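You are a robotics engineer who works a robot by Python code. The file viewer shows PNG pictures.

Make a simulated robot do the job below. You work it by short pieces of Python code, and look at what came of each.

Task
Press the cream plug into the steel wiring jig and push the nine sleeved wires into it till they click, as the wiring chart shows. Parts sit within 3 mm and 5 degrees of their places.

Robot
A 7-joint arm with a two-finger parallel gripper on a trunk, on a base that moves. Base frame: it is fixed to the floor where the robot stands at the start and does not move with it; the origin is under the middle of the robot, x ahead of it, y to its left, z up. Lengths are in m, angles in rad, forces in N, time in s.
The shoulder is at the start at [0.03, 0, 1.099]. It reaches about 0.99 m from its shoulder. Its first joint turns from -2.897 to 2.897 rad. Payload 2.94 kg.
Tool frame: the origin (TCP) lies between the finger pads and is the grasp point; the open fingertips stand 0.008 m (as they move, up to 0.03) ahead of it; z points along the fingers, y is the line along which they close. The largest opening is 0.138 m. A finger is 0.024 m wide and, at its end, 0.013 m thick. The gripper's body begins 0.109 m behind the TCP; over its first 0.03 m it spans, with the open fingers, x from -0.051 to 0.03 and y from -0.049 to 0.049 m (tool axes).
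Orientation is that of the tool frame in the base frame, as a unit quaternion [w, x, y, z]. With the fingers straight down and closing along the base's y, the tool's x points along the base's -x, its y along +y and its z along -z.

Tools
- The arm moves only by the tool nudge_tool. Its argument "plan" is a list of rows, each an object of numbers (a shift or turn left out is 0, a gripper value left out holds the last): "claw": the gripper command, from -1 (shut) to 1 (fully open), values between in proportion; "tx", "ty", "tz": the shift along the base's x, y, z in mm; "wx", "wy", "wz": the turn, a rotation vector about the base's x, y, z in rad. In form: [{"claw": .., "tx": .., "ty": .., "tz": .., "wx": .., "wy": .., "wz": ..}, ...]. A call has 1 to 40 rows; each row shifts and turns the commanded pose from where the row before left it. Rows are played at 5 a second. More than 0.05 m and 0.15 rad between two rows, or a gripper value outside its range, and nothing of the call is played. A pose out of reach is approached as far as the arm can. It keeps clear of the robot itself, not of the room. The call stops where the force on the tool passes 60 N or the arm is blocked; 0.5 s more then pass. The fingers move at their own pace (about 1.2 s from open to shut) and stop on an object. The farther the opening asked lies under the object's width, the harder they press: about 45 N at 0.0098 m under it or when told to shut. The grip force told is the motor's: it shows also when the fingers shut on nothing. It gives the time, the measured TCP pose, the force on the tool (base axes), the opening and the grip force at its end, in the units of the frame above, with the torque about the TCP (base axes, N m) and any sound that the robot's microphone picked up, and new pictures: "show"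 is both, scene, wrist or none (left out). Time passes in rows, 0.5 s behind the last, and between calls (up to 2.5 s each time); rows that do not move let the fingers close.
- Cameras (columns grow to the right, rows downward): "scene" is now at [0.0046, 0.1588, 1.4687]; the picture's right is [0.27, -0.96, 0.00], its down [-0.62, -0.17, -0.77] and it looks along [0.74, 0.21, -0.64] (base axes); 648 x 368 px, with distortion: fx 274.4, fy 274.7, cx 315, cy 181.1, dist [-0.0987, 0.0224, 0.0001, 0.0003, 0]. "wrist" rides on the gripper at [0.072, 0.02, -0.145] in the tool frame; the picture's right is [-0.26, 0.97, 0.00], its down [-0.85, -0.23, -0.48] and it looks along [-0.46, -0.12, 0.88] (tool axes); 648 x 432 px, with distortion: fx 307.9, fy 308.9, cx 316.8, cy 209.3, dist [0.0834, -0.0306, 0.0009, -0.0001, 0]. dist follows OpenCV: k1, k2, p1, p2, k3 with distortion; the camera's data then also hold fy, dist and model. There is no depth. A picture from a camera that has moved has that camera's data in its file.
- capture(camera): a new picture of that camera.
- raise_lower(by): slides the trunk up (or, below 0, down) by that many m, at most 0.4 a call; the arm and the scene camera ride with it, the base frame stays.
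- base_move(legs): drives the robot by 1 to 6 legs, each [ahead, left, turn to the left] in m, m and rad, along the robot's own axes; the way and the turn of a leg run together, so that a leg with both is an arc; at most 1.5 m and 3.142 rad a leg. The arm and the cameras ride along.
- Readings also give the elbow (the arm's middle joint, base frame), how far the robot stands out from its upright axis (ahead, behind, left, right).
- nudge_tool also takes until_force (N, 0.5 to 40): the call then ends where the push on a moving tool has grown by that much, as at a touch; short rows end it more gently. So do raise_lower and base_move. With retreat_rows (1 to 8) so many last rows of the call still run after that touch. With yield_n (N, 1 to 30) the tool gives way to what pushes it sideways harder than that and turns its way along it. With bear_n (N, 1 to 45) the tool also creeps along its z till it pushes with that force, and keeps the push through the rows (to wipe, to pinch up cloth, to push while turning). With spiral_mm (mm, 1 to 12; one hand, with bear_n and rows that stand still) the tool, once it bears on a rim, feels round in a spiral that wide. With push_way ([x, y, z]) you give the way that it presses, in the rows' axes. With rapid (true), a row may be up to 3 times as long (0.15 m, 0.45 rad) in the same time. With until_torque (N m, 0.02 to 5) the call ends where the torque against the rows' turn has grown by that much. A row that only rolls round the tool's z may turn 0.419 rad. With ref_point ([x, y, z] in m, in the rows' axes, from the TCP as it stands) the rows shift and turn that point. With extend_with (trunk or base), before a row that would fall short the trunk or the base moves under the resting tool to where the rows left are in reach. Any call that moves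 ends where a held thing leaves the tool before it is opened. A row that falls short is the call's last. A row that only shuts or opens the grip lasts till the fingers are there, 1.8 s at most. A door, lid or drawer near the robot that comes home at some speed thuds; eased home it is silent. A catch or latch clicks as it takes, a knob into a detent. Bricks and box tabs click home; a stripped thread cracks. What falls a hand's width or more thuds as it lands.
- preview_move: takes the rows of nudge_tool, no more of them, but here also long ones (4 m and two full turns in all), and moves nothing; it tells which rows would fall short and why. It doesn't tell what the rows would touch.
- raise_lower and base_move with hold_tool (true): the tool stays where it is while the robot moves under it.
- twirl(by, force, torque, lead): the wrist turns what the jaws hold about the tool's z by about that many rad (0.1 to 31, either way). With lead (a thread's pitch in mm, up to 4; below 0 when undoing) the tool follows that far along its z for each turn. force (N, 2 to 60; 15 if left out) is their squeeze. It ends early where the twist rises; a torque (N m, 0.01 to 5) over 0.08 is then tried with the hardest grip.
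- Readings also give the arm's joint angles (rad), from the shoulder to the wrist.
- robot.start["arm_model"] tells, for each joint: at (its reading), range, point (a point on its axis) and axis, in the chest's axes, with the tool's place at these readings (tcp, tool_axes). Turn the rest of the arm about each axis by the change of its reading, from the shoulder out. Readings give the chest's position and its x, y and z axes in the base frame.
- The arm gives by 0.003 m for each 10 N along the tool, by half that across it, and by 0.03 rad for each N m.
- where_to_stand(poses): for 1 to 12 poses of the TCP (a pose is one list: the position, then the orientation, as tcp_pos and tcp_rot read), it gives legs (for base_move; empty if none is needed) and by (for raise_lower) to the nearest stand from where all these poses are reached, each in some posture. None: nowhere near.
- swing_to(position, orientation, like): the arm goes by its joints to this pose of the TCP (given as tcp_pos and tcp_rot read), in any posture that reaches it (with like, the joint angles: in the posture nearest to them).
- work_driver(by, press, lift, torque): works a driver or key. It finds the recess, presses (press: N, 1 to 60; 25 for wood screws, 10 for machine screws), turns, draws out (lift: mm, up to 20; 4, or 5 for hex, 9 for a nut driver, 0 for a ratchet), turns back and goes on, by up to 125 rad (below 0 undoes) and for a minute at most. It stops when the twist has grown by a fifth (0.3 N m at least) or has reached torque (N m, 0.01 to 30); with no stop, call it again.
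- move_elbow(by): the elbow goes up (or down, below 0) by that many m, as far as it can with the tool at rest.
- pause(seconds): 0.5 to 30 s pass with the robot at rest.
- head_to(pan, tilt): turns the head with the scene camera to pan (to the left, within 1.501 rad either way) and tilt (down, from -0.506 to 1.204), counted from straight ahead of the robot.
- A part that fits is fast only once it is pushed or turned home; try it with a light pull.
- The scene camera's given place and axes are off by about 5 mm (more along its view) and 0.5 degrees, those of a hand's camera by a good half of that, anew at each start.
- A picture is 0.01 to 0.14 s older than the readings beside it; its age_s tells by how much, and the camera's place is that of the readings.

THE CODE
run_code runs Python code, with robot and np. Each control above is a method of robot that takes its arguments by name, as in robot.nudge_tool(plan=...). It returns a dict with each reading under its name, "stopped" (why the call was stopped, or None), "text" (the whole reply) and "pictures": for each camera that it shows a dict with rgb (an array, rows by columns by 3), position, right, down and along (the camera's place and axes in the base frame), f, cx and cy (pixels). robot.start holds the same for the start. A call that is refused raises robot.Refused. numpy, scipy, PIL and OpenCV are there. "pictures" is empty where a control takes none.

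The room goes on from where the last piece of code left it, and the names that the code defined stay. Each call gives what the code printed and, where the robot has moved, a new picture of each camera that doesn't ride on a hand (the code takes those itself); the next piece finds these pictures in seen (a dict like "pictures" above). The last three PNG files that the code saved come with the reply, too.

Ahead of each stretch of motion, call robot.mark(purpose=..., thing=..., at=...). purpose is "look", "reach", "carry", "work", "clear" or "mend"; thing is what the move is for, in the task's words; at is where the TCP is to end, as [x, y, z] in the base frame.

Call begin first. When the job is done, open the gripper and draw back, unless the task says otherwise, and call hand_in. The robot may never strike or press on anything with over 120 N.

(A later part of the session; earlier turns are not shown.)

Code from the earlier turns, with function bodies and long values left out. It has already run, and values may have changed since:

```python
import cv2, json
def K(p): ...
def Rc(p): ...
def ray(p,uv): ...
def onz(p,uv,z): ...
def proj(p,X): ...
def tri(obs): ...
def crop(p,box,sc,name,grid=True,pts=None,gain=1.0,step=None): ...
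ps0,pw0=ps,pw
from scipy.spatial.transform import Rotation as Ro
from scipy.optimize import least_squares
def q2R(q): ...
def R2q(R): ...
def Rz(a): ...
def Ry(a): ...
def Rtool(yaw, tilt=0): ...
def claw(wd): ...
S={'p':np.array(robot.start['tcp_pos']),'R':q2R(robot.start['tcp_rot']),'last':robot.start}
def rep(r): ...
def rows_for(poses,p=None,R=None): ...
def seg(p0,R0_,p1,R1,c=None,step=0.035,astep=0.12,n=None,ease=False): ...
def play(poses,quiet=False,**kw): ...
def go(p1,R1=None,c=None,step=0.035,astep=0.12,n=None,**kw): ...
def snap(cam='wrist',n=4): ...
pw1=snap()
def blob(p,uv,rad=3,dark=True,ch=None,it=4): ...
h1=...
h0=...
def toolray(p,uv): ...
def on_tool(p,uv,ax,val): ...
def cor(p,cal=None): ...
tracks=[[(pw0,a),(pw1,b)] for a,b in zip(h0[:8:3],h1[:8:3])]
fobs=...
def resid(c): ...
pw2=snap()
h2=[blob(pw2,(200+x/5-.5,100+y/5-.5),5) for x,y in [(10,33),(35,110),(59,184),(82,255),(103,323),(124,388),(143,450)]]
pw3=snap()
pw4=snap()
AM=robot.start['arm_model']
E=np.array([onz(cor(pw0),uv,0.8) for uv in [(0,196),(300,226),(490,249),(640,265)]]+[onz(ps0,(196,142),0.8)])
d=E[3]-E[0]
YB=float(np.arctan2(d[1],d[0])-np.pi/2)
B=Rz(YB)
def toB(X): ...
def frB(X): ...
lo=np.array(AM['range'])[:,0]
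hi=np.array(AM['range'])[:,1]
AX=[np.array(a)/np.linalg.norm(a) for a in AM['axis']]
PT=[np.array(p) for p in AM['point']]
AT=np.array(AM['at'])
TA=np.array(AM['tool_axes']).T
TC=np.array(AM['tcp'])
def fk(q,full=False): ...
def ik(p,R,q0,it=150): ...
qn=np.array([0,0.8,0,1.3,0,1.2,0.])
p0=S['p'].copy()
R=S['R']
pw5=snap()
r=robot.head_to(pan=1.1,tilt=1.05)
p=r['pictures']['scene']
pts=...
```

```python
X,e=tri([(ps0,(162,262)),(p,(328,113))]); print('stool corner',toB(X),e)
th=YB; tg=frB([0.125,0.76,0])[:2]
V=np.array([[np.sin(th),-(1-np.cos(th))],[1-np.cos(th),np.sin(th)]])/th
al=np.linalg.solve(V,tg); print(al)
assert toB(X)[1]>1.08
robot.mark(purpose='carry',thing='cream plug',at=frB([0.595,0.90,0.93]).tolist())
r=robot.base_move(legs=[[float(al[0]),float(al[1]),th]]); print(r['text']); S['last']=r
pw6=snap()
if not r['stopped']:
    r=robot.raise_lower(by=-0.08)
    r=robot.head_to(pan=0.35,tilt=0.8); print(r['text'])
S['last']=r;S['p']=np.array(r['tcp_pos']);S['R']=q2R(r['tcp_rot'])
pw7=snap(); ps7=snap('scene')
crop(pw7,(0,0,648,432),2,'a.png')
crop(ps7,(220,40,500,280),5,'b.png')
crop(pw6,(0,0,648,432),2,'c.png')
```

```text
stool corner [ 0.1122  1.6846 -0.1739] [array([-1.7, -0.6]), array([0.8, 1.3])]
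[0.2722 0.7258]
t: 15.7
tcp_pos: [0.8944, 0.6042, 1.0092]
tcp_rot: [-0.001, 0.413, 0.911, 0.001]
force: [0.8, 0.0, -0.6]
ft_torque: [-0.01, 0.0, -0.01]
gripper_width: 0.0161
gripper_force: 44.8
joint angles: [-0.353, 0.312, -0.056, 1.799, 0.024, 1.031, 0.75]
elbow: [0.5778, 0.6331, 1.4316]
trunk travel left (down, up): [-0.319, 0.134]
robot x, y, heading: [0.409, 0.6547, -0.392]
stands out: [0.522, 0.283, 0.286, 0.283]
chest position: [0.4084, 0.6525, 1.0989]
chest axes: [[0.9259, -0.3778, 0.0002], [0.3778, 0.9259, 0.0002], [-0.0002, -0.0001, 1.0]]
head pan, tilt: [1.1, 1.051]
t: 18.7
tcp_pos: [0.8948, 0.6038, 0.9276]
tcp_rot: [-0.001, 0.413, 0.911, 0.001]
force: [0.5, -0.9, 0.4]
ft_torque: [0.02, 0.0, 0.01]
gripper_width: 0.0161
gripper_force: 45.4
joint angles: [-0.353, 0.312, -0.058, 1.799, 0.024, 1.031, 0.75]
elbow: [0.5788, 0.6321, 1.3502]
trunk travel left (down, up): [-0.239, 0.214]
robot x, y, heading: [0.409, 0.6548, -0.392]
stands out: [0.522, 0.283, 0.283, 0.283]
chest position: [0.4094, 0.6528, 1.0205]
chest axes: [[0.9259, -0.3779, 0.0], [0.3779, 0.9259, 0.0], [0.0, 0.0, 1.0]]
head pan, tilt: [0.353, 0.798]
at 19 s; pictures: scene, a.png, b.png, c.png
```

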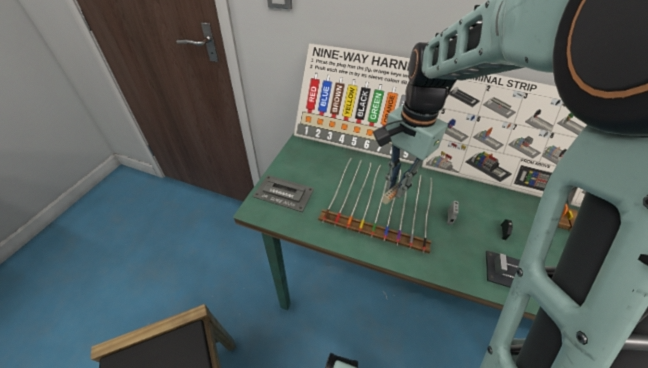

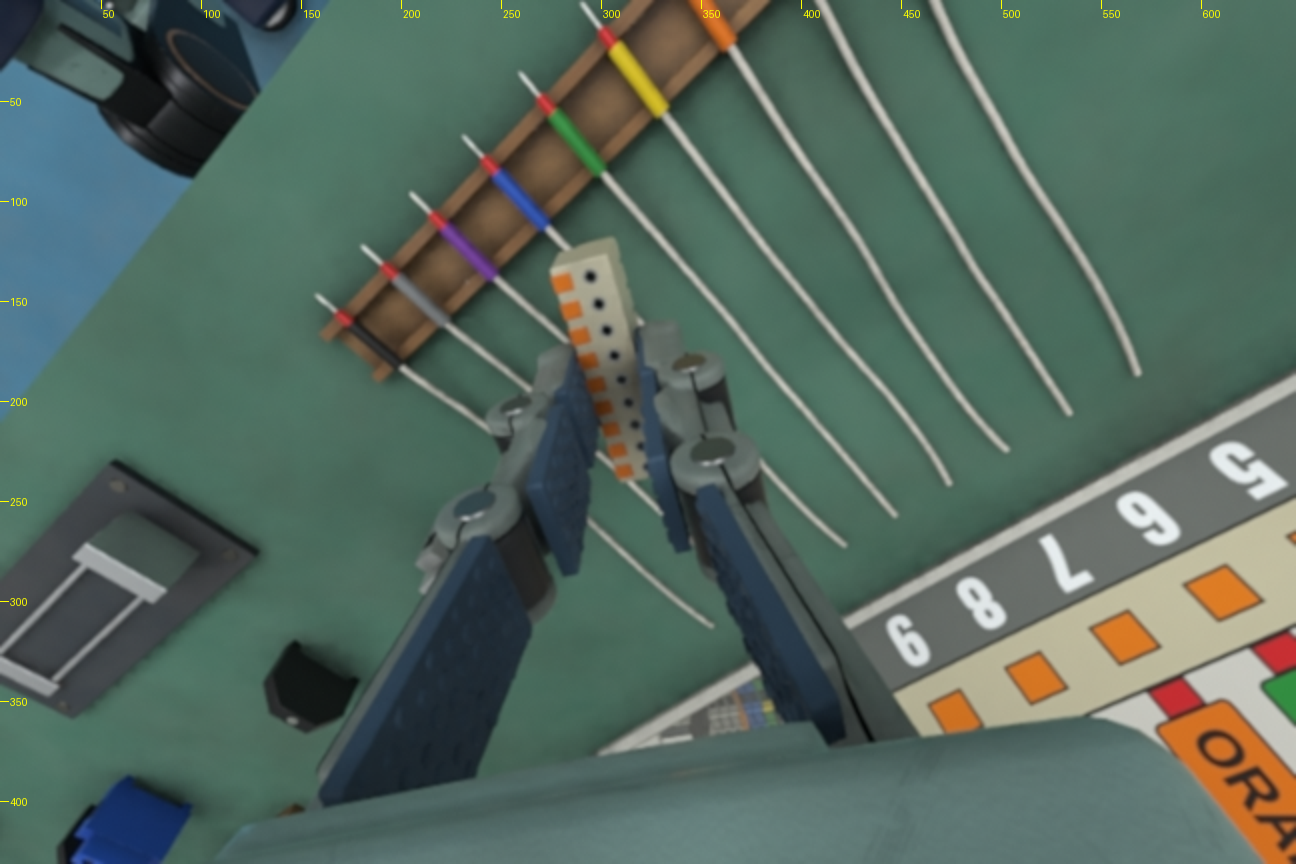

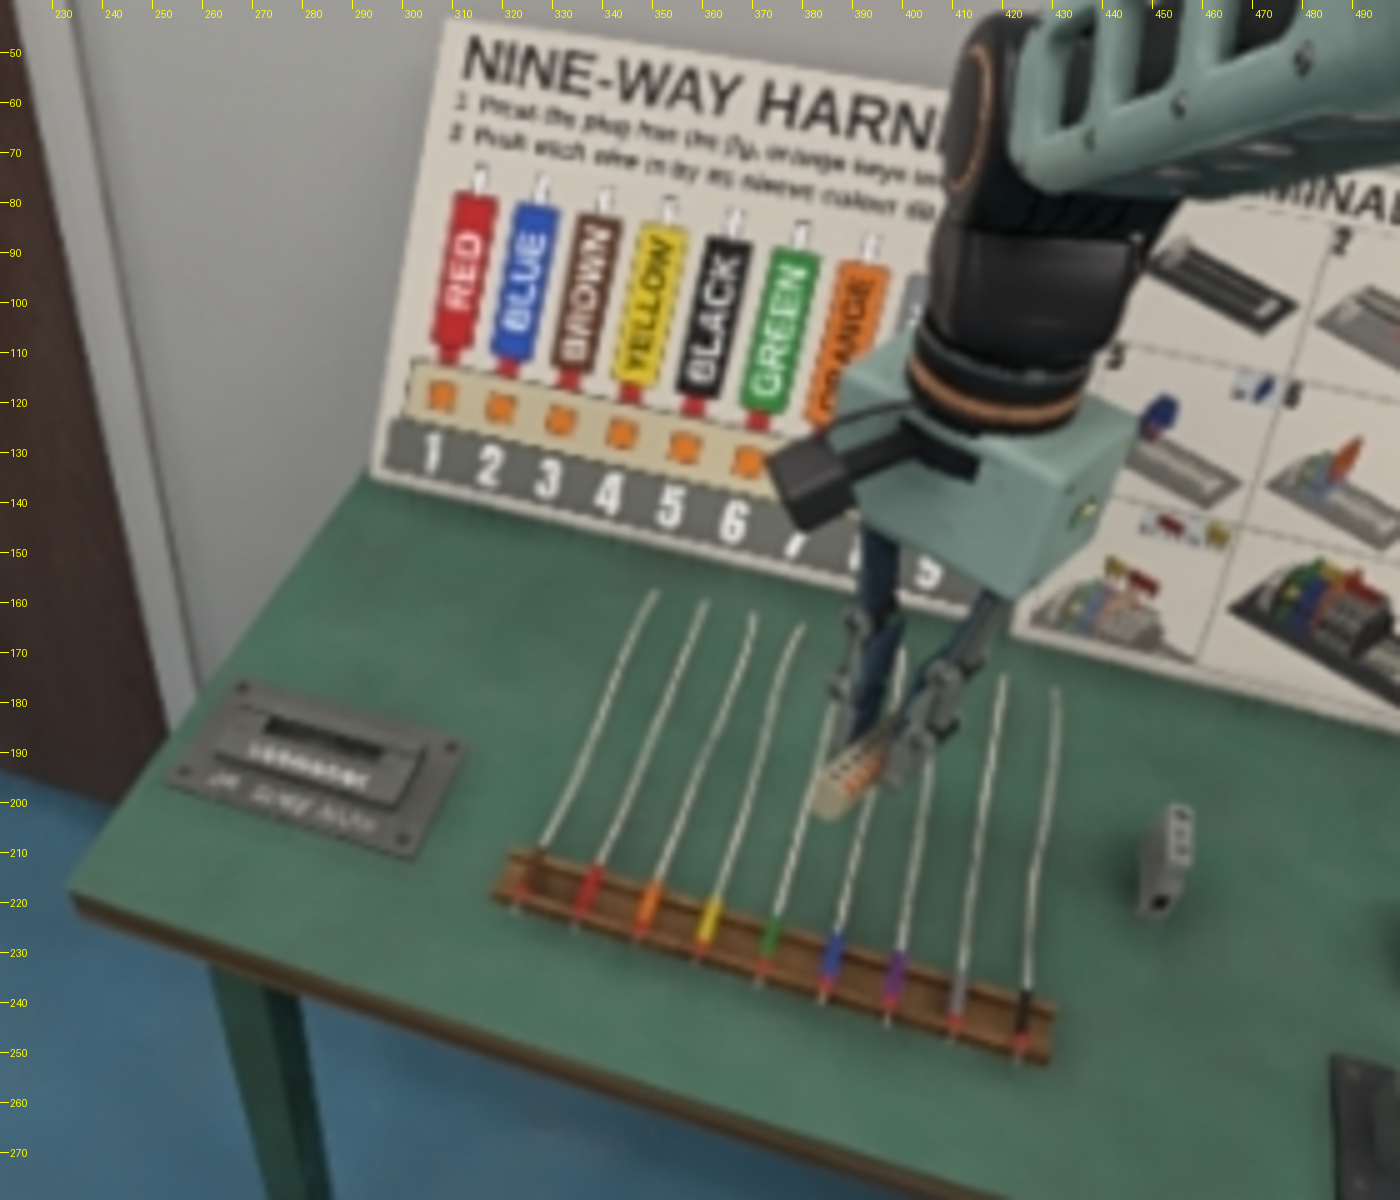

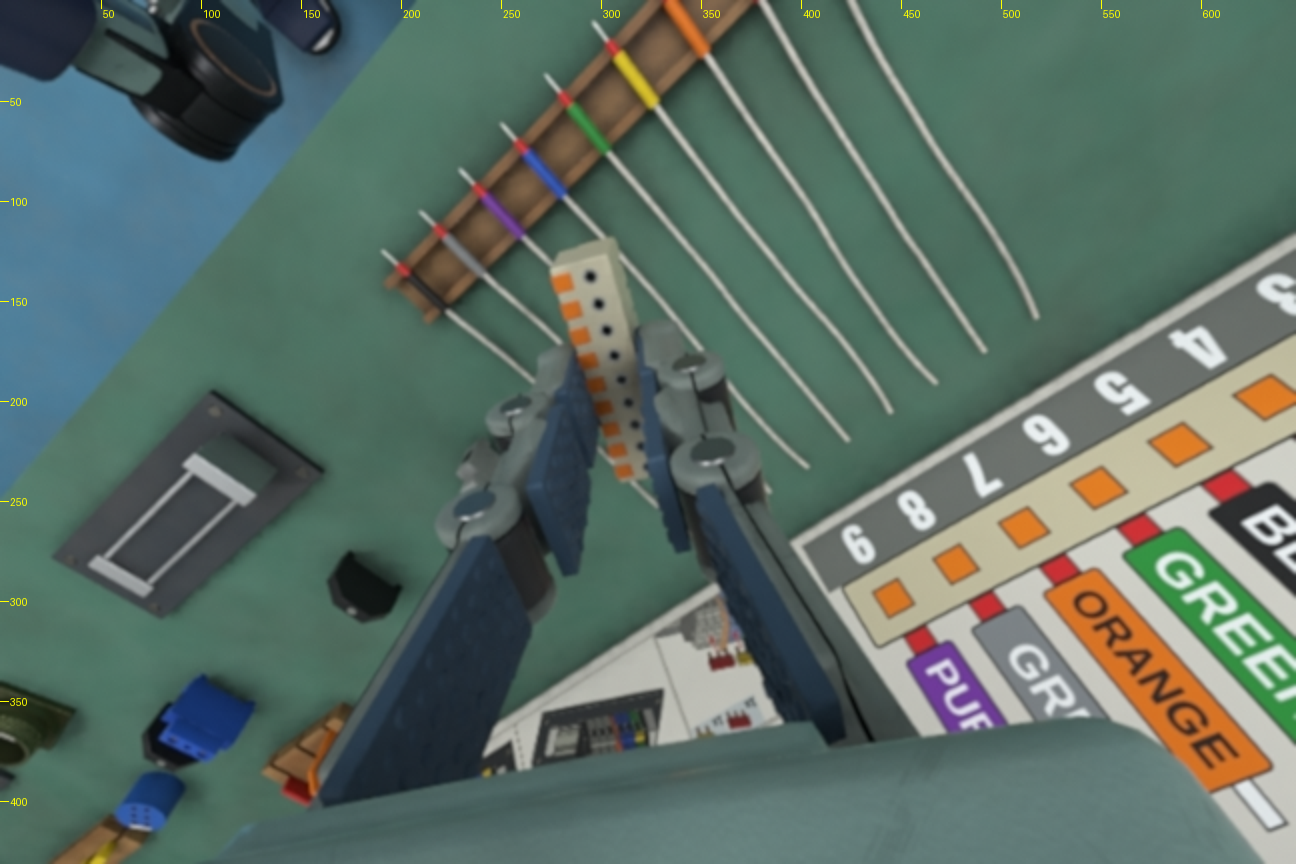

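```python
J=toB(onz(ps7,(284.5,187),0.815)); print(J)
robot.mark(purpose='carry',thing='cream plug',at=frB([J[0],J[1],0.85]).tolist())
r=go(frB([J[0]-0.025,J[1]-0.012,0.905]),Rtool(YB-np.pi/2))
pw8=snap(); ps8=snap('scene')
crop(pw8,(0,0,648,432),2,'a.png')
crop(ps8,(220,40,500,280),5,'b.png')
```

```text
[0.5896 1.1882 0.815 ]
{'stopped': None, 't': 21.2, 'tcp_pos': [0.9686, 0.8726, 0.9069], 'tcp_rot': [0.001, 0.831, 0.556, 0.0], 'force': [-0.3, -0.7, -0.2], 'ft_torque': [0.02, 0.01, 0.0], 'gripper_width': 0.0161, 'gripper_force': 44.6, 'joint angles': [-0.901, 0.658, -0.162, 1.323, 0.103, 1.169, 2.306]}
{"joints allow a turn about the tool's z of": [1.047, -5.934]}
at 21 s; pictures: scene, a.png, b.png
```

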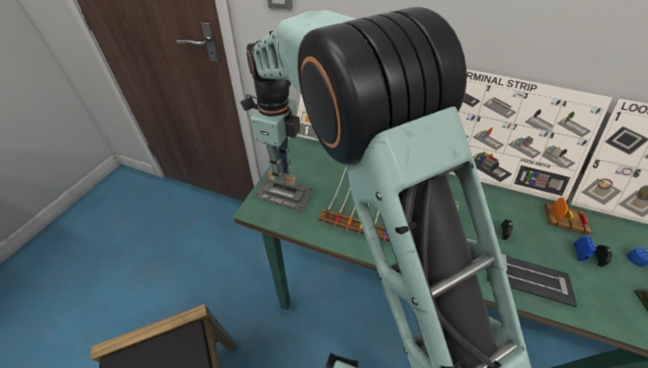

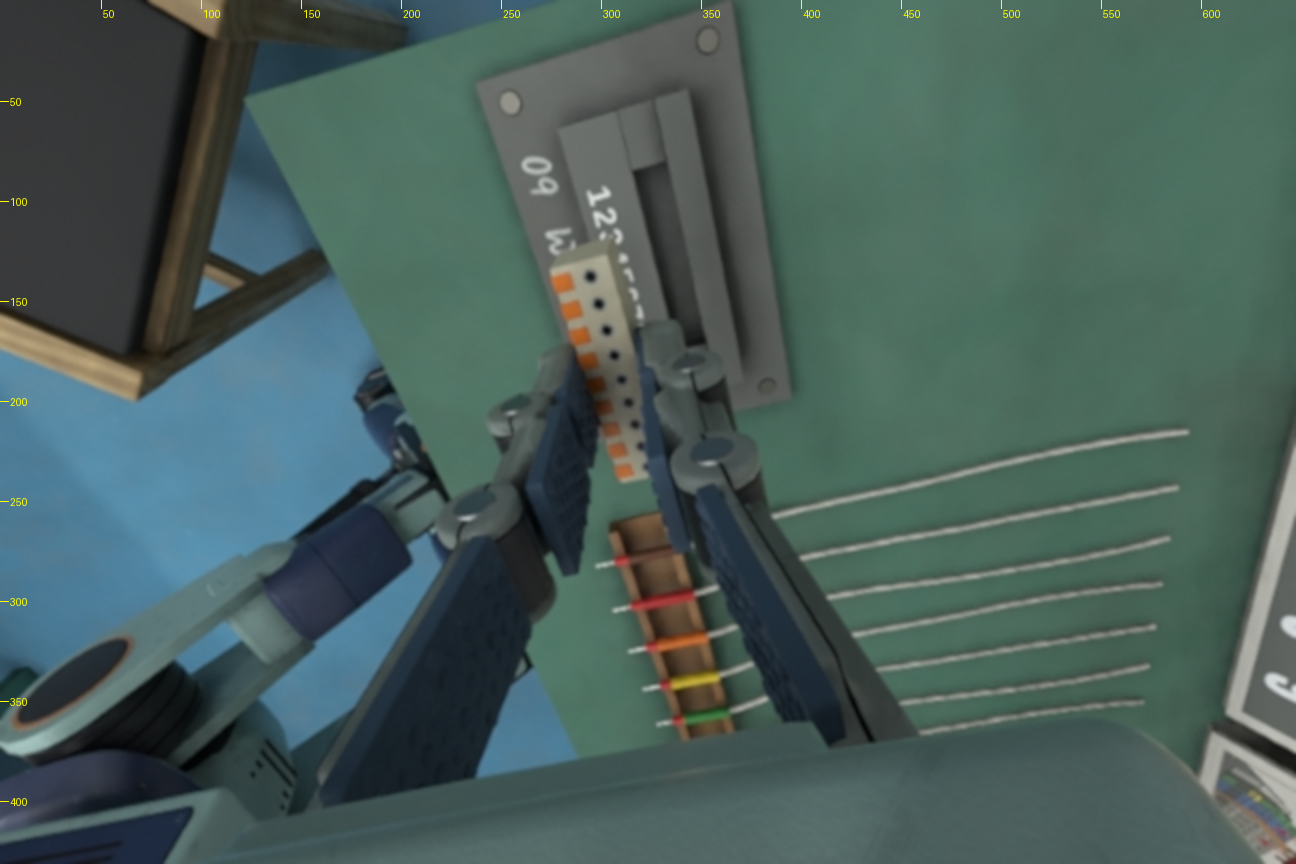

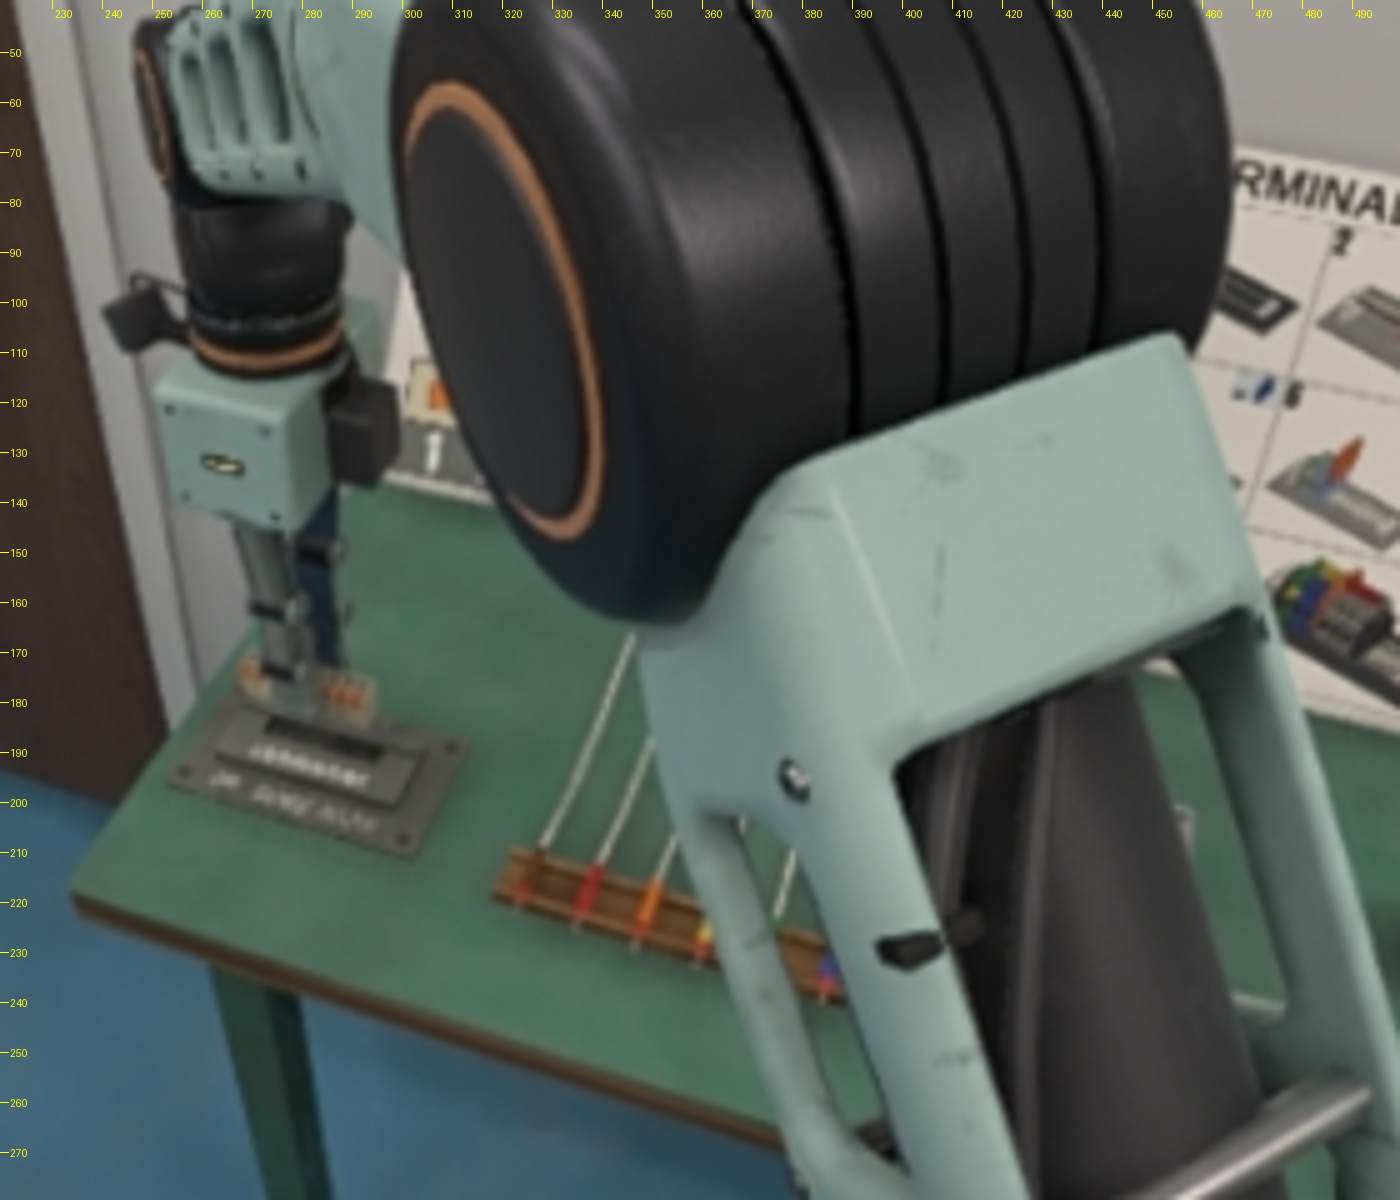

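```python
for p in (pw0,pw1,pw2,pw3,pw4,pw5,pw6,pw7,pw8):
    print(p['tR'].T@(p['position']-p['tp']), Ro.from_matrix(p['tR'].T@Rc(p)).as_rotvec())
crop(pw8,(230,0,410,220),6,'a.png',gain=1.5)
crop(pw7,(200,0,380,150),7,'b.png',gain=1.3)
crop(pw8,(280,245,400,375),9,'c.png',gain=1.3)
```

```text
[ 0.0727  0.0202 -0.1446] [-0.3469 -0.454   1.7942]
[ 0.0718  0.0202 -0.1446] [-0.3477 -0.4536  1.7944]
[ 0.0721  0.0208 -0.1455] [-0.3479 -0.4562  1.7922]
[ 0.0725  0.0184 -0.1467] [-0.3494 -0.4556  1.7919]
[ 0.0725  0.0184 -0.1467] [-0.3496 -0.4553  1.7919]
[ 0.0728  0.0204 -0.1452] [-0.3456 -0.4562  1.7936]
[ 0.0716  0.0198 -0.1456] [-0.3481 -0.453   1.7943]
[ 0.0725  0.0216 -0.1465] [-0.347  -0.4527  1.7942]
[ 0.0726  0.0202 -0.1457] [-0.3497 -0.4519  1.7955]
at 21 s; pictures: a.png, b.png, c.png
```

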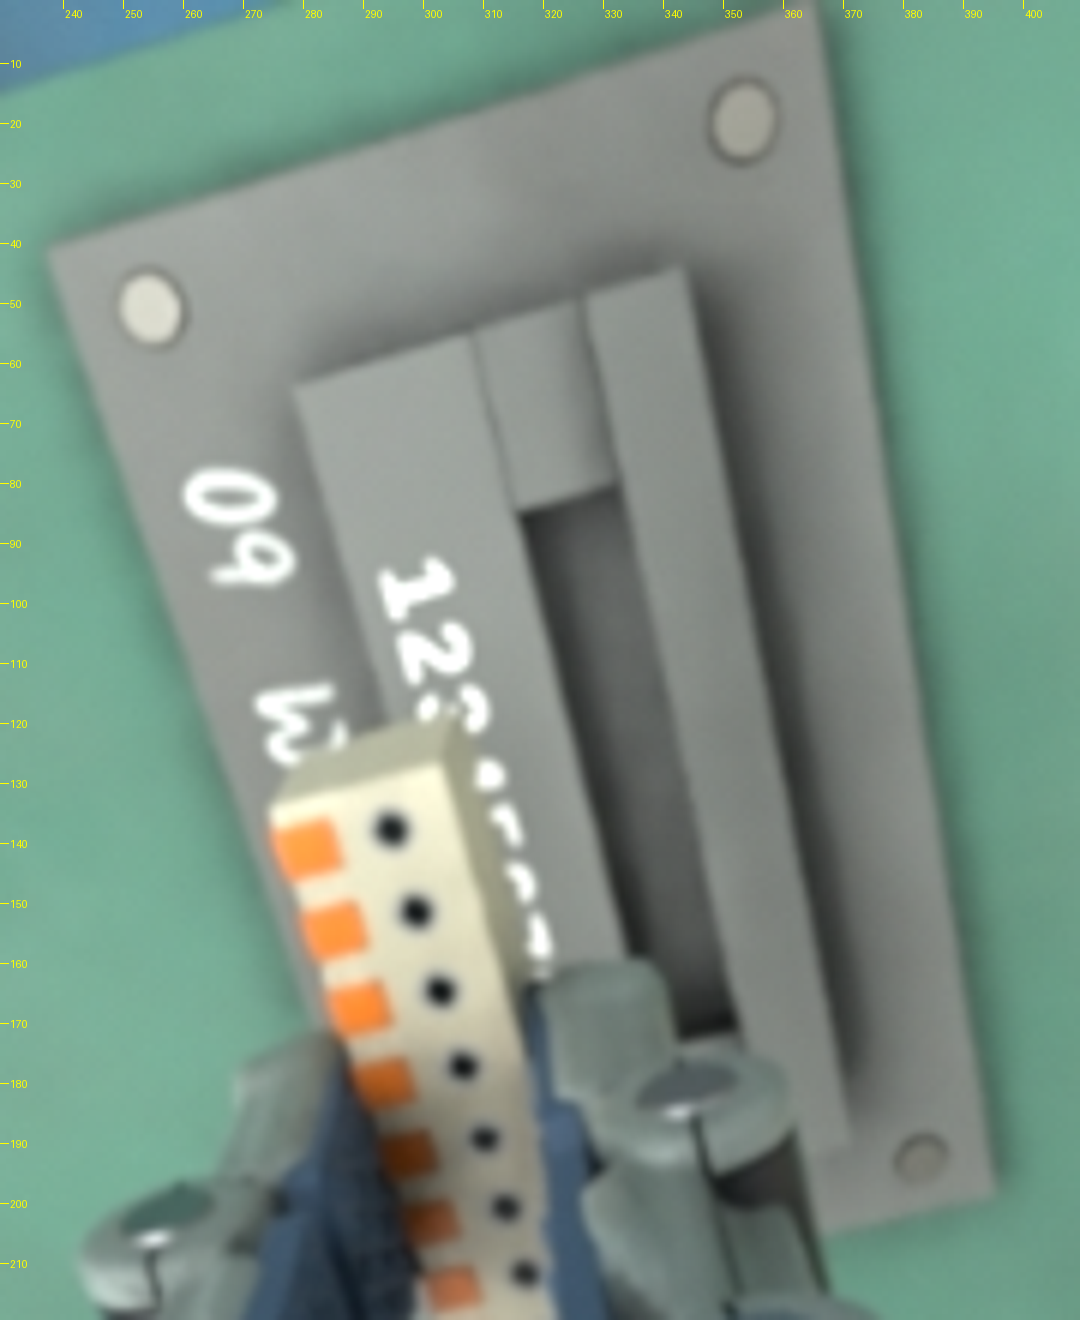

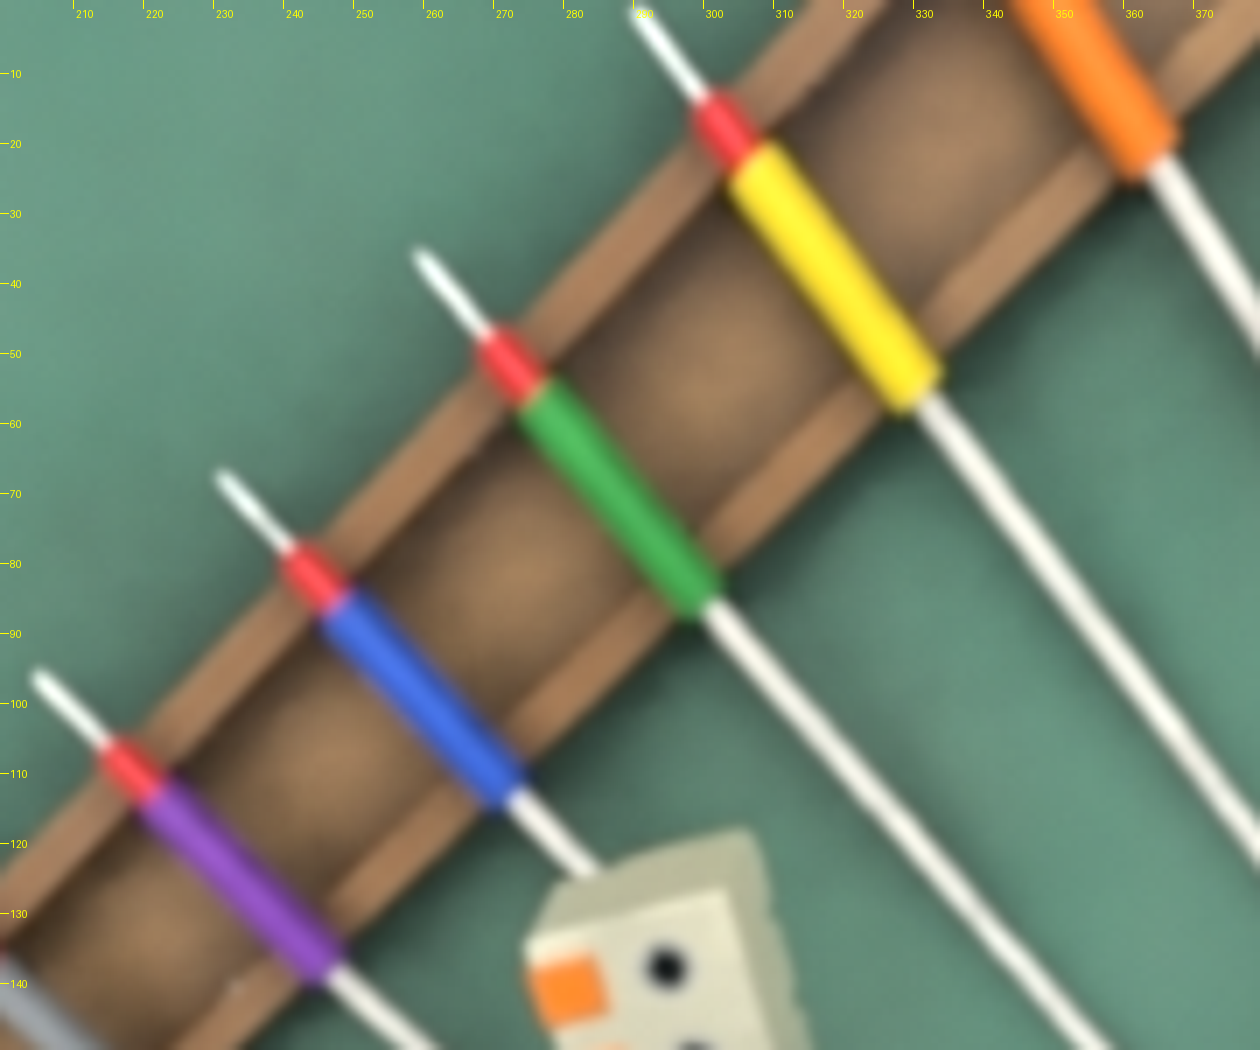

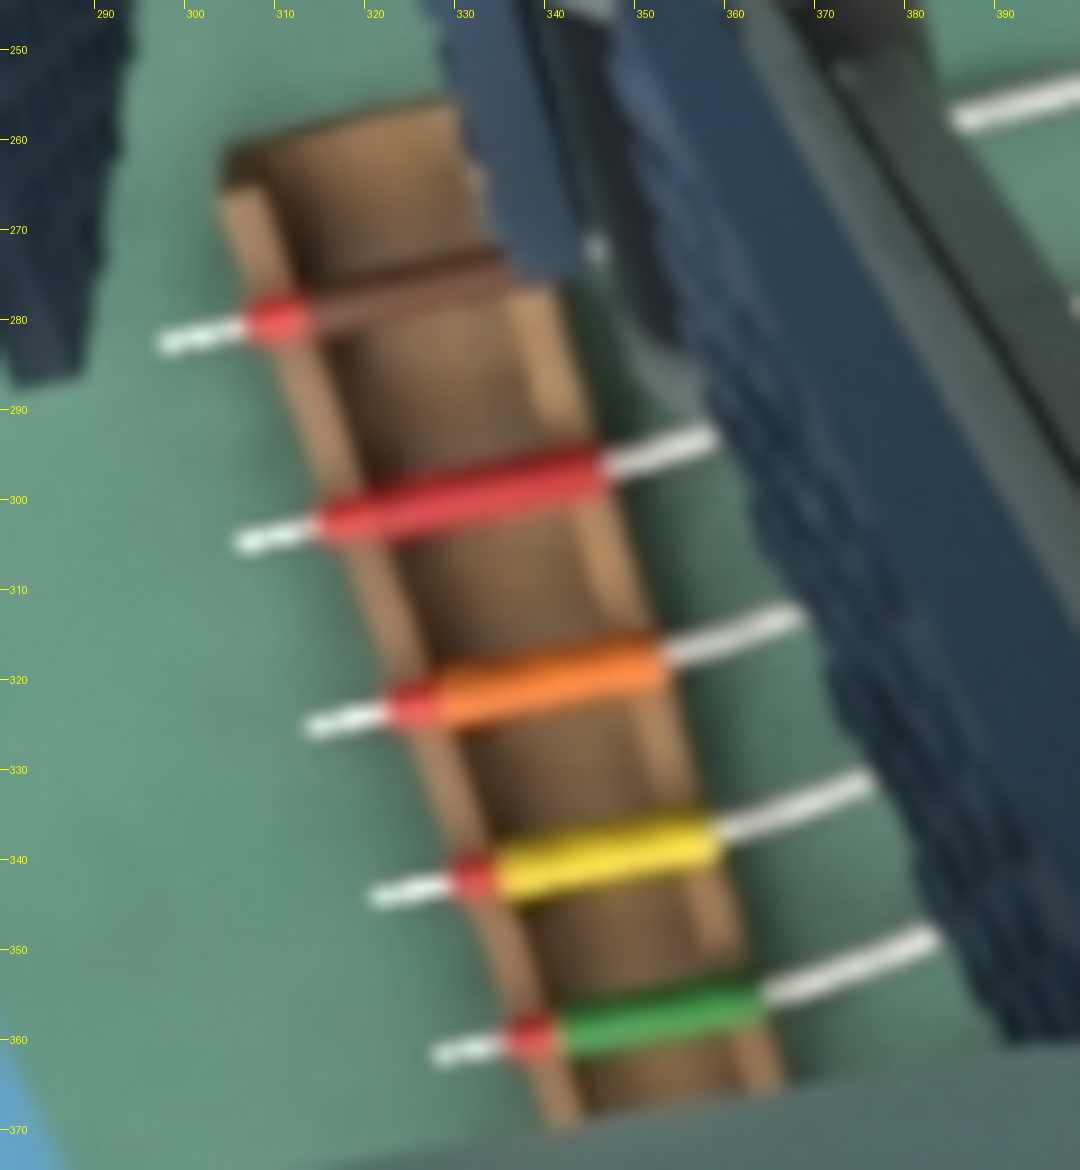

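```python
allv=[pw0,pw1,pw2,pw3,pw5,pw6,pw7,pw8]
MT=np.mean([p['tR'].T@(p['position']-p['tp']) for p in allv],0)
MR=Ro.from_matrix([p['tR'].T@Rc(p) for p in allv]).mean().as_matrix(); print(MT,MR)
def samp(g,P): return cv2.remap(g.astype(np.float32),P[...,0].astype(np.float32),P[...,1].astype(np.float32),cv2.INTER_CUBIC,borderMode=cv2.BORDER_REPLICATE)
def endpt(p,uv,back,L=7,ch=(1,0,0)):
    g=np.asarray(p['rgb']).astype(float)@np.array(ch,float)
    c=np.array(uv,float);d=np.array(back,float)-c;d/=np.linalg.norm(d)
    for it in range(3):
        n=np.array([-d[1],d[0]]);s=np.arange(-5,L+.01,.25);t=np.arange(-5,5.01,.25)
        v=samp(g,c+s[:,None,None]*d+t[None,:,None]*n); v=v-np.median(np.r_[v[:,0],v[:,-1],v[0]])
        m=s>=2; w=np.clip(v[m]-0.3*v[m].max(),0,None); tc=(w*t).sum(1)/(w.sum(1)+1e-9)
        k,b=np.polyfit(s[m],tc,1)
        pr=v[:,np.abs(t)<=1].mean(1); lv=np.median(pr[m])/2; i=np.argmax(pr>lv)
        s0=np.interp(lv,pr[i-1:i+1],s[i-1:i+1])
        c=c+s0*d+(b+k*s0)*n; d=d+k*n; d/=np.linalg.norm(d)
    return c
def view_pose(p):
    R1=Rc(p)@MR.T; U,_,Vt=np.linalg.svd(R1);R1=U@Vt
    R=Ro.from_matrix([R1,p['tR']]).mean().as_matrix()
    return B.T@((p['position']-R@MT+p['tp'])/2),B.T@R
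KW=K(pw0);DW=np.array(pw0['dist'])
def cproj(Xc):
    Xc=np.atleast_2d(Xc);x=Xc[:,0]/Xc[:,2];y=Xc[:,1]/Xc[:,2];r2=x*x+y*y;k1,k2,p1,p2,k3=DW;f=1+k1*r2+k2*r2*r2
    return np.c_[KW[0,0]*(x*f+2*p1*x*y+p2*(r2+2*x*x))+KW[0,2],KW[1,1]*(y*f+p1*(r2+2*y*y)+2*p2*x*y)+KW[1,2]]
def rod(w): return cv2.Rodrigues(np.array(w,float))[0]
MC=np.zeros(6)
def tproj(Xt,mc=None):
    mc=MC if mc is None else mc
    return cproj((np.atleast_2d(Xt)-MT-mc[:3])@(rod(mc[3:])@MR))
def tray(uv):
    n=cv2.undistortPointsIter(np.array([[uv]],float),KW,DW,None,None,(3,100,1e-9))[0,0]
    d=rod(MC[3:])@MR@np.array([n[0],n[1],1.]);return MT+MC[:3],d/np.linalg.norm(d)
def ton(uv,ax,val):
    o,d=tray(uv);return o+d*(val-o[ax])/d[ax]
def vp(p): return p['pose'] if 'pose' in p else view_pose(p)
def bon(p,uv,val,ax=2):
    t,R=vp(p);o,d=tray(uv);o=t+R@o;d=R@d;return o+d*(val-o[ax])/d[ax]
def bproj(p,X):
    t,R=vp(p);return tproj((np.atleast_2d(X)-t)@R)
VW={'0':pw0,'1':pw1,'2':pw2,'3':pw3,'6':pw6,'7':pw7,'8':pw8}
OB=[]  # (view, point, uv, sigma)
for i in range(0,8,3): OB+=[('0','pa%d'%i,h0[i],.3),('1','pa%d'%i,h1[i],.3)]
for i,t in enumerate(tracks[3:]): OB+=[('0','sc%d'%i,t[0][1],.5),('1','sc%d'%i,t[1][1],.5)]
OB+=[('2','sc0',blob(pw2,(411,111),10,False),.5),('2','sc1',blob(pw2,(417,203.5),8,False,[1,0,-1]),.7),('2','sc3',blob(pw2,(46,295),8,False,[1,0,-1]),.7)]
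h3=[blob(pw3,(200+x/5-.5,50+y/5-.5),5) for x,y in [(491,439),(512,507),(532,573),(551,636),(569,696),(586,753),(603,809),(619,862),(635,914)]]
for i in (0,3,6): OB+=[('2','pb%d'%i,h2[i],.3),('3','pb%d'%i,h3[i+1],.3)]
cols=['brown','red','orange','yellow','green','blue','purple','grey','black']
for v,i0,pts,dr in [('7',4,[(258.7,35.3),(230.5,67),(204.2,95.5),(180.3,122),(157.5,147)],(1,1)),('6',3,[(296,10),(272.3,36.7),(250,61),(229,84),(209.5,105),(190.7,124.5)],(1,1)),('8',0,[(297,282.6),(305.3,304.9),(313.3,325.3),(320.4,344.2),(327.3,361.8)],(1,-.2))]:
    for i,uv in enumerate(pts): OB.append((v,'tip_'+cols[i0+i],endpt(VW[v],uv,np.add(uv,dr),7),.4))
for v,pts,dr in [('7',[(568.5,187.5),(535.5,207),(503.5,225),(474.5,242.5),(448,258),(423,273)],(-.6,-.8)),('6',[(518,159),(492.5,175.5),(468,191.5),(445.5,206.5),(424.5,220.5),(404,233.5)],(-.6,-.8)),('8',[(594,216),(589,243.5),(584.5,269),(581,292),(577.5,313),(574.5,332.5)],(-1,.1))]:
    for i,uv in enumerate(pts): OB.append((v,'tail_'+cols[i],endpt(VW[v],uv,np.add(uv,dr),10),.7))
for v,i0,pts in [('7',2,[(364.3,22.3),(331,56),(300.7,86)]),('8',2,[(353.2,317.7),(359.2,337.5),(364.3,355.5)])]:
    for i,uv in enumerate(pts): OB.append((v,'rear_'+cols[i0+i],np.array(uv),.7))
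FO=[(np.array(uv),np.array(X),1.5) for p,uv,X in fobs]
def BA(VW,OB,FO,extra=None,verbose=True):
    global MC
    vn=list(VW);pn=sorted({o[1] for o in OB if sum(q[1]==o[1] for q in OB)>1});ob=[o for o in OB if o[1] in pn]
    P0={v:view_pose(VW[v]) for v in vn};X0=[]
    for n in pn:
        A=np.zeros((3,3));b=np.zeros(3)
        for v,m,uv,s in ob:
            if m==n:
                t,R=P0[v];o,d=tray(uv);o=t+R@o;d=R@d;M=np.eye(3)-np.outer(d,d);A+=M;b+=M@o
        X0.append(np.linalg.solve(A,b))
    by={v:([pn.index(o[1]) for o in ob if o[0]==v],np.array([o[2] for o in ob if o[0]==v]),np.array([o[3] for o in ob if o[0]==v])) for v in vn}
    nv=len(vn)
    def f(x):
        mc=x[:6];dv=x[6:6+6*nv].reshape(-1,6);X=x[6+6*nv:].reshape(-1,3)
        r=[mc[:3]/.004,mc[3:]/.006,(dv[:,:3]/.0005).ravel(),(dv[:,3:]/.0012).ravel()]
        for i,v in enumerate(vn):
            idx,uv,s=by[v]
            if len(idx): r.append(((tproj((X[idx]-P0[v][0]-dv[i,:3])@(rod(dv[i,3:])@P0[v][1]),mc)-uv)/s[:,None]).ravel())
        for uv,Xt,s in FO: r.append((tproj(Xt,mc)[0]-uv)/s)
        if extra: r.append(extra(mc,dict(zip(pn,X))))
        return np.concatenate(r)
    so=least_squares(f,np.r_[MC,np.zeros(6*nv),np.ravel(X0)],x_scale=1e-3,loss='soft_l1',f_scale=2)
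    x=so.x;MC=x[:6].copy();dv=x[6:6+6*nv].reshape(-1,6)
    for i,v in enumerate(vn): VW[v]['pose']=(P0[v][0]+dv[i,:3],rod(dv[i,3:])@P0[v][1])
    if verbose:
        print('MC',MC*1000,'sd',np.sqrt(np.diag(np.linalg.pinv(so.jac.T@so.jac)))[:6]*1000,'rms',np.sqrt((so.fun**2).mean()),np.abs(so.fun).max());print(np.round(dv*1000,1))
    return dict(zip(pn,x[6+6*nv:].reshape(-1,3)))
def ex(mc,X): return np.array([(np.linalg.norm(X['pa0']-X['pa6'])-6*.00762)/.0001,(np.linalg.norm(X['pb0']-X['pb6'])-6*.00762)/.0001,(X['pa3'][2]-X['pb3'][2])/.0001])
PX=BA(VW,OB,FO,ex)
for k,v in PX.items(): print(k,v)
h5=[blob(pw8,(230+x/6-.5,y/6-.5),4.5) for x,y in [(391,829),(416,912),(440,991),(463,1067),(485,1139),(506,1208),(526,1273)]]
for z in (0.016,0.018,0.02):
    T=np.array([ton(uv,2,z) for uv in h5]);print(z,T[[0,4,6]],np.linalg.norm(T[6]-T[0])/6, ton((274.3,133.5),2,z),ton((303,126.3),2,z))
for z in (0.812,0.815,0.818):
    print(z,[bon(pw8,uv,z) for uv in [(315.3,84.8),(332.7,80),(352.3,171),(342,173.3),(333.7,158)]])
```

```text
[ 0.0723  0.0202 -0.1456] [[-0.2624 -0.8485 -0.4596]
 [ 0.965  -0.2309 -0.1245]
 [-0.0004 -0.4762  0.8794]]
MC [-0.4348  2.9898  3.3569 -5.5506 -1.7281 -4.6371] sd [0.634  0.687  0.8462 3.6647 2.5573 2.3049] rms 0.334221695335317 1.2032680755824383
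[[ 0.2 -0.2  0.1 -0.  -0.3 -0.4]
 [ 0.2  0.5  0.2  0.1 -0.1  0. ]
 [-0.1  0.  -0.3  0.   0.1  0.2]
 [-0.2 -0.3 -0.  -0.  -0.  -0.1]
 [ 0.   0.3 -0.4  0.2  0.3  0.1]
 [-0.4 -0.3  0.4 -0.1 -0.1 -0.1]
 [ 0.3  0.1 -0.   0.1 -0.2  0.5]]
pa0 [0.5077 0.4057 0.8256]
pa3 [0.5305 0.4068 0.8255]
pa6 [0.5533 0.4078 0.8254]
pb0 [0.4803 0.3631 0.8257]
pb3 [0.5031 0.3615 0.8255]
pb6 [0.5259 0.3599 0.8254]
rear_green [0.5582 0.9241 0.8114]
rear_orange [0.558  0.9859 0.8113]
rear_yellow [0.5583 0.9549 0.8116]
sc0 [0.5099 0.4695 0.8051]
sc1 [0.5699 0.4695 0.805 ]
sc2 [0.5027 0.194  0.8044]
sc3 [0.5863 0.1942 0.8048]
tail_blue [0.7894 0.8932 0.8018]
tail_brown [0.7893 1.0482 0.8025]
tail_green [0.7897 0.9243 0.8018]
tail_orange [0.7894 0.9862 0.8021]
tail_red [0.7893 1.0171 0.8024]
tail_yellow [0.7895 0.9553 0.8021]
tip_black [0.514  0.7973 0.8062]
tip_blue [0.5141 0.892  0.8065]
tip_green [0.5144 0.9239 0.8107]
tip_grey [0.5142 0.8295 0.8078]
tip_purple [0.5142 0.8609 0.8081]
tip_yellow [0.5142 0.9548 0.8111]
0.016 [[ 0.0322  0.0019  0.016 ]
 [ 0.0021  0.0018  0.016 ]
 [-0.0128  0.0018  0.016 ]] 0.007507984891717987 [ 0.0371 -0.0076  0.016 ] [0.0368 0.0076 0.016 ]
0.018 [[ 0.0317  0.0016  0.018 ]
 [ 0.0012  0.0015  0.018 ]
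 [-0.0139  0.0015  0.018 ]] 0.007602902932422184 [ 0.0366 -0.008   0.018 ] [0.0364 0.0074 0.018 ]
0.02 [[ 0.0312  0.0013  0.02  ]
 [ 0.0003  0.0012  0.02  ]
 [-0.0149  0.0013  0.02  ]] 0.00769782097312638 [ 0.0362 -0.0084  0.02  ] [0.0359 0.0072 0.02  ]
0.812 [array([0.5792, 1.2211, 0.812 ]), array([0.5919, 1.2209, 0.812 ]), array([0.5916, 1.1505, 0.812 ]), array([0.5831, 1.1507, 0.812 ]), array([0.5795, 1.1652, 0.812 ])]
0.815 [array([0.5793, 1.2215, 0.815 ]), array([0.5918, 1.2213, 0.815 ]), array([0.5916, 1.1517, 0.815 ]), array([0.5831, 1.152 , 0.815 ]), array([0.5796, 1.1663, 0.815 ])]
0.818 [array([0.5794, 1.2218, 0.818 ]), array([0.5918, 1.2216, 0.818 ]), array([0.5915, 1.1529, 0.818 ]), array([0.5831, 1.1532, 0.818 ]), array([0.5796, 1.1673, 0.818 ])]
at 21 s; pictures: none, as the robot has not moved
```

```python
RP=Rtool(YB-np.pi/2)
t=frB([0.5841,1.1851,0.864])
robot.mark(purpose='carry',thing='cream plug',at=t.tolist())
r=go(t,RP,n=3)
pw9=snap(); print(view_pose(pw9))
crop(pw9,(190,0,410,260),5,'a.png',gain=1.5)
```

```text
{'stopped': None, 't': 22.2, 'tcp_pos': [0.9905, 0.874, 0.8637], 'tcp_rot': [0.001, 0.83, 0.557, 0.001], 'force': [0.0, -0.1, -1.5], 'ft_torque': [0.01, -0.03, 0.03], 'gripper_width': 0.0161, 'gripper_force': 44.8, 'joint angles': [-0.878, 0.757, -0.155, 1.272, 0.117, 1.121, 2.286]}
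{"joints allow a turn about the tool's z of": [1.047, -5.934]}
(array([0.5812, 1.1863, 0.8642]), array([[-0.0025,  1.    ,  0.0024],
       [ 1.    ,  0.0025,  0.0007],
       [ 0.0007,  0.0024, -1.    ]]))
at 22 s; pictures: scene, a.png
```

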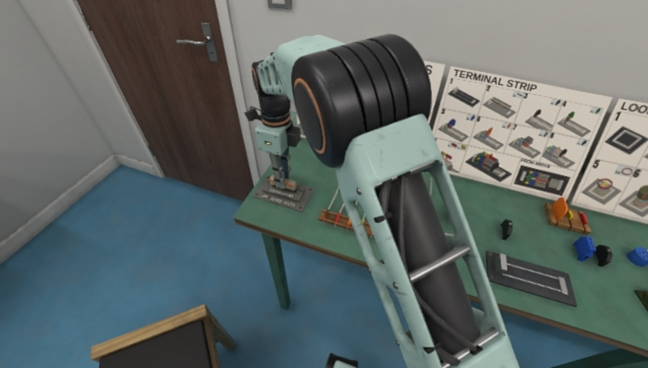

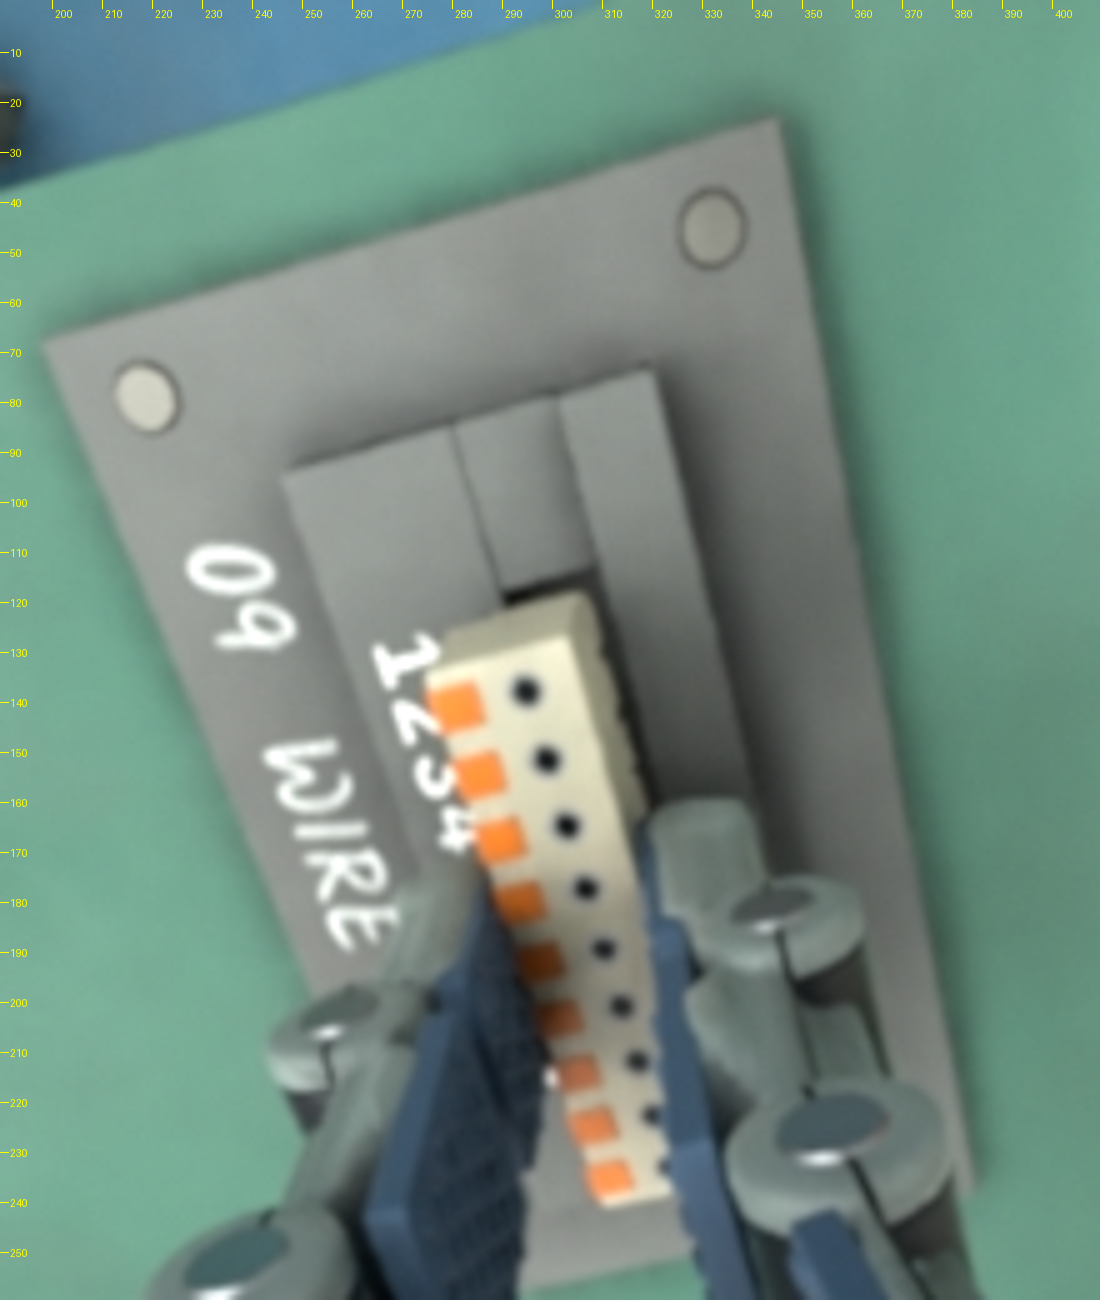

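```python
VW['9']=pw9
def c8(x,y): return np.array([230+x/6-.5,y/6-.5])
def c9(x,y): return np.array([190+x/5-.5,y/5-.5])
for n,a,b in [('j_s1',(151,308),(147,397)),('j_s2',(743,121),(712,228)),('j_c1',(46,246),(41,341)),('j_b1',(293,386),(281,472)),('j_b2',(685,264),(654,367)),('j_o1',(515,512),(503,594)),('j_o2',(619,483),(596,566)),('j_c3',(997,1193),(976,1189)),('j_0',(230,496),(231,570))]:
    OB+=[('8',n,c8(*a),.4),('9',n,c9(*b),.4)]
for c in cols[:3]:
    uv=bproj(pw9,PX['tail_'+c])[0]; e=endpt(pw9,uv,uv+[-1,.1],10); print(c,uv,e)
    if np.linalg.norm(e-uv)<3: OB.append(('9','tail_'+c,e,.7))
PX=BA(VW,OB,FO,ex)
for k,v in PX.items():
    if k[0]=='j': print(k,v)
print(pw9['pose'])
zj=np.mean([PX[k][2] for k in('j_b1','j_b2','j_o1','j_o2')])
SL=np.array([bon(pw8,uv,zj) for uv in [(315.3,84.8),(332.7,80),(352.3,171),(342,173.3),(333.7,158)]]);print(SL)
t9,R9=pw9['pose'];print((SL-t9)@R9)
for z in (0.018,0.019):
    T=np.array([ton(uv,2,z) for uv in h5]);print(z,T[[0,4,6]],np.linalg.norm(T[6]-T[0])/6, ton((274.3,133.5),2,z),ton((303,126.3),2,z),ton((309.5,241),2,z))
print([bon(pw0,uv,.8005) for uv in [(367.7,267),(376,267)]],PX['pa0'],bon(pw0,(380.3,279.2),.8255))
crop(pw9,(0,0,648,432),2,'a.png')
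```

```text
brown [609.3598 259.1307] [607.3605 257.818 ]
red [603.2562 288.1107] [601.1103 286.4731]
orange [597.8105 313.9689] [595.9071 312.778 ]
MC [-0.3432  3.1267  3.2999 -4.2272 -1.6065 -5.9493] sd [0.6253 0.6748 0.8463 3.5337 2.52   2.1741] rms 0.34825537317376537 1.4117038000477844
[[ 0.2 -0.2  0.1 -0.1 -0.3 -0.5]
 [ 0.1  0.6  0.2  0.1 -0.1  0. ]
 [-0.2  0.  -0.3  0.   0.1  0.2]
 [-0.2 -0.3 -0.  -0.  -0.  -0.1]
 [ 0.   0.3 -0.4  0.2  0.4  0.1]
 [-0.4 -0.4  0.3 -0.2  0.1 -0.1]
 [-0.1  0.4 -0.2  0.2  0.1  0.8]
 [ 0.5 -0.2  0.4 -0.3 -0.4 -0.1]]
j_0 [0.5446 1.2308 0.7995]
j_b1 [0.5566 1.2406 0.805 ]
j_b2 [0.6037 1.2409 0.8096]
j_c1 [0.533  1.2609 0.7996]
j_c3 [0.6241 1.1086 0.797 ]
j_o1 [0.5787 1.2209 0.8079]
j_o2 [0.5913 1.2212 0.8096]
j_s1 [0.5422 1.2522 0.7982]
j_s2 [0.6138 1.2523 0.7981]
(array([0.5817, 1.186 , 0.8645]), array([[-0.0024,  1.    ,  0.0028],
       [ 1.    ,  0.0024,  0.0004],
       [ 0.0004,  0.0028, -1.    ]]))
[[0.5786 1.2211 0.808 ]
 [0.5915 1.2209 0.808 ]
 [0.5913 1.1493 0.808 ]
 [0.5826 1.1496 0.808 ]
 [0.5789 1.1643 0.808 ]]
[[ 0.0351 -0.0032  0.0565]
 [ 0.0348  0.0096  0.0566]
 [-0.0368  0.0093  0.0565]
 [-0.0365  0.0006  0.0565]
 [-0.0217 -0.003   0.0565]]
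0.018 [[ 0.0318  0.0016  0.018 ]
 [ 0.0012  0.0015  0.018 ]
 [-0.0138  0.0015  0.018 ]] 0.007606294040544134 [ 0.0367 -0.0081  0.018 ] [0.0364 0.0074 0.018 ] [-0.0327 -0.0084  0.018 ]
0.019 [[ 0.0316  0.0014  0.019 ]
 [ 0.0008  0.0014  0.019 ]
 [-0.0144  0.0014  0.019 ]] 0.007653757322477577 [ 0.0365 -0.0083  0.019 ] [0.0362 0.0073 0.019 ] [-0.0334 -0.0086  0.019 ]
[array([0.5041, 0.3995, 0.8005]), array([0.5026, 0.4106, 0.8005])] [0.5075 0.4057 0.8256] [0.5018 0.4115 0.8255]
at 22 s; pictures: a.png
```

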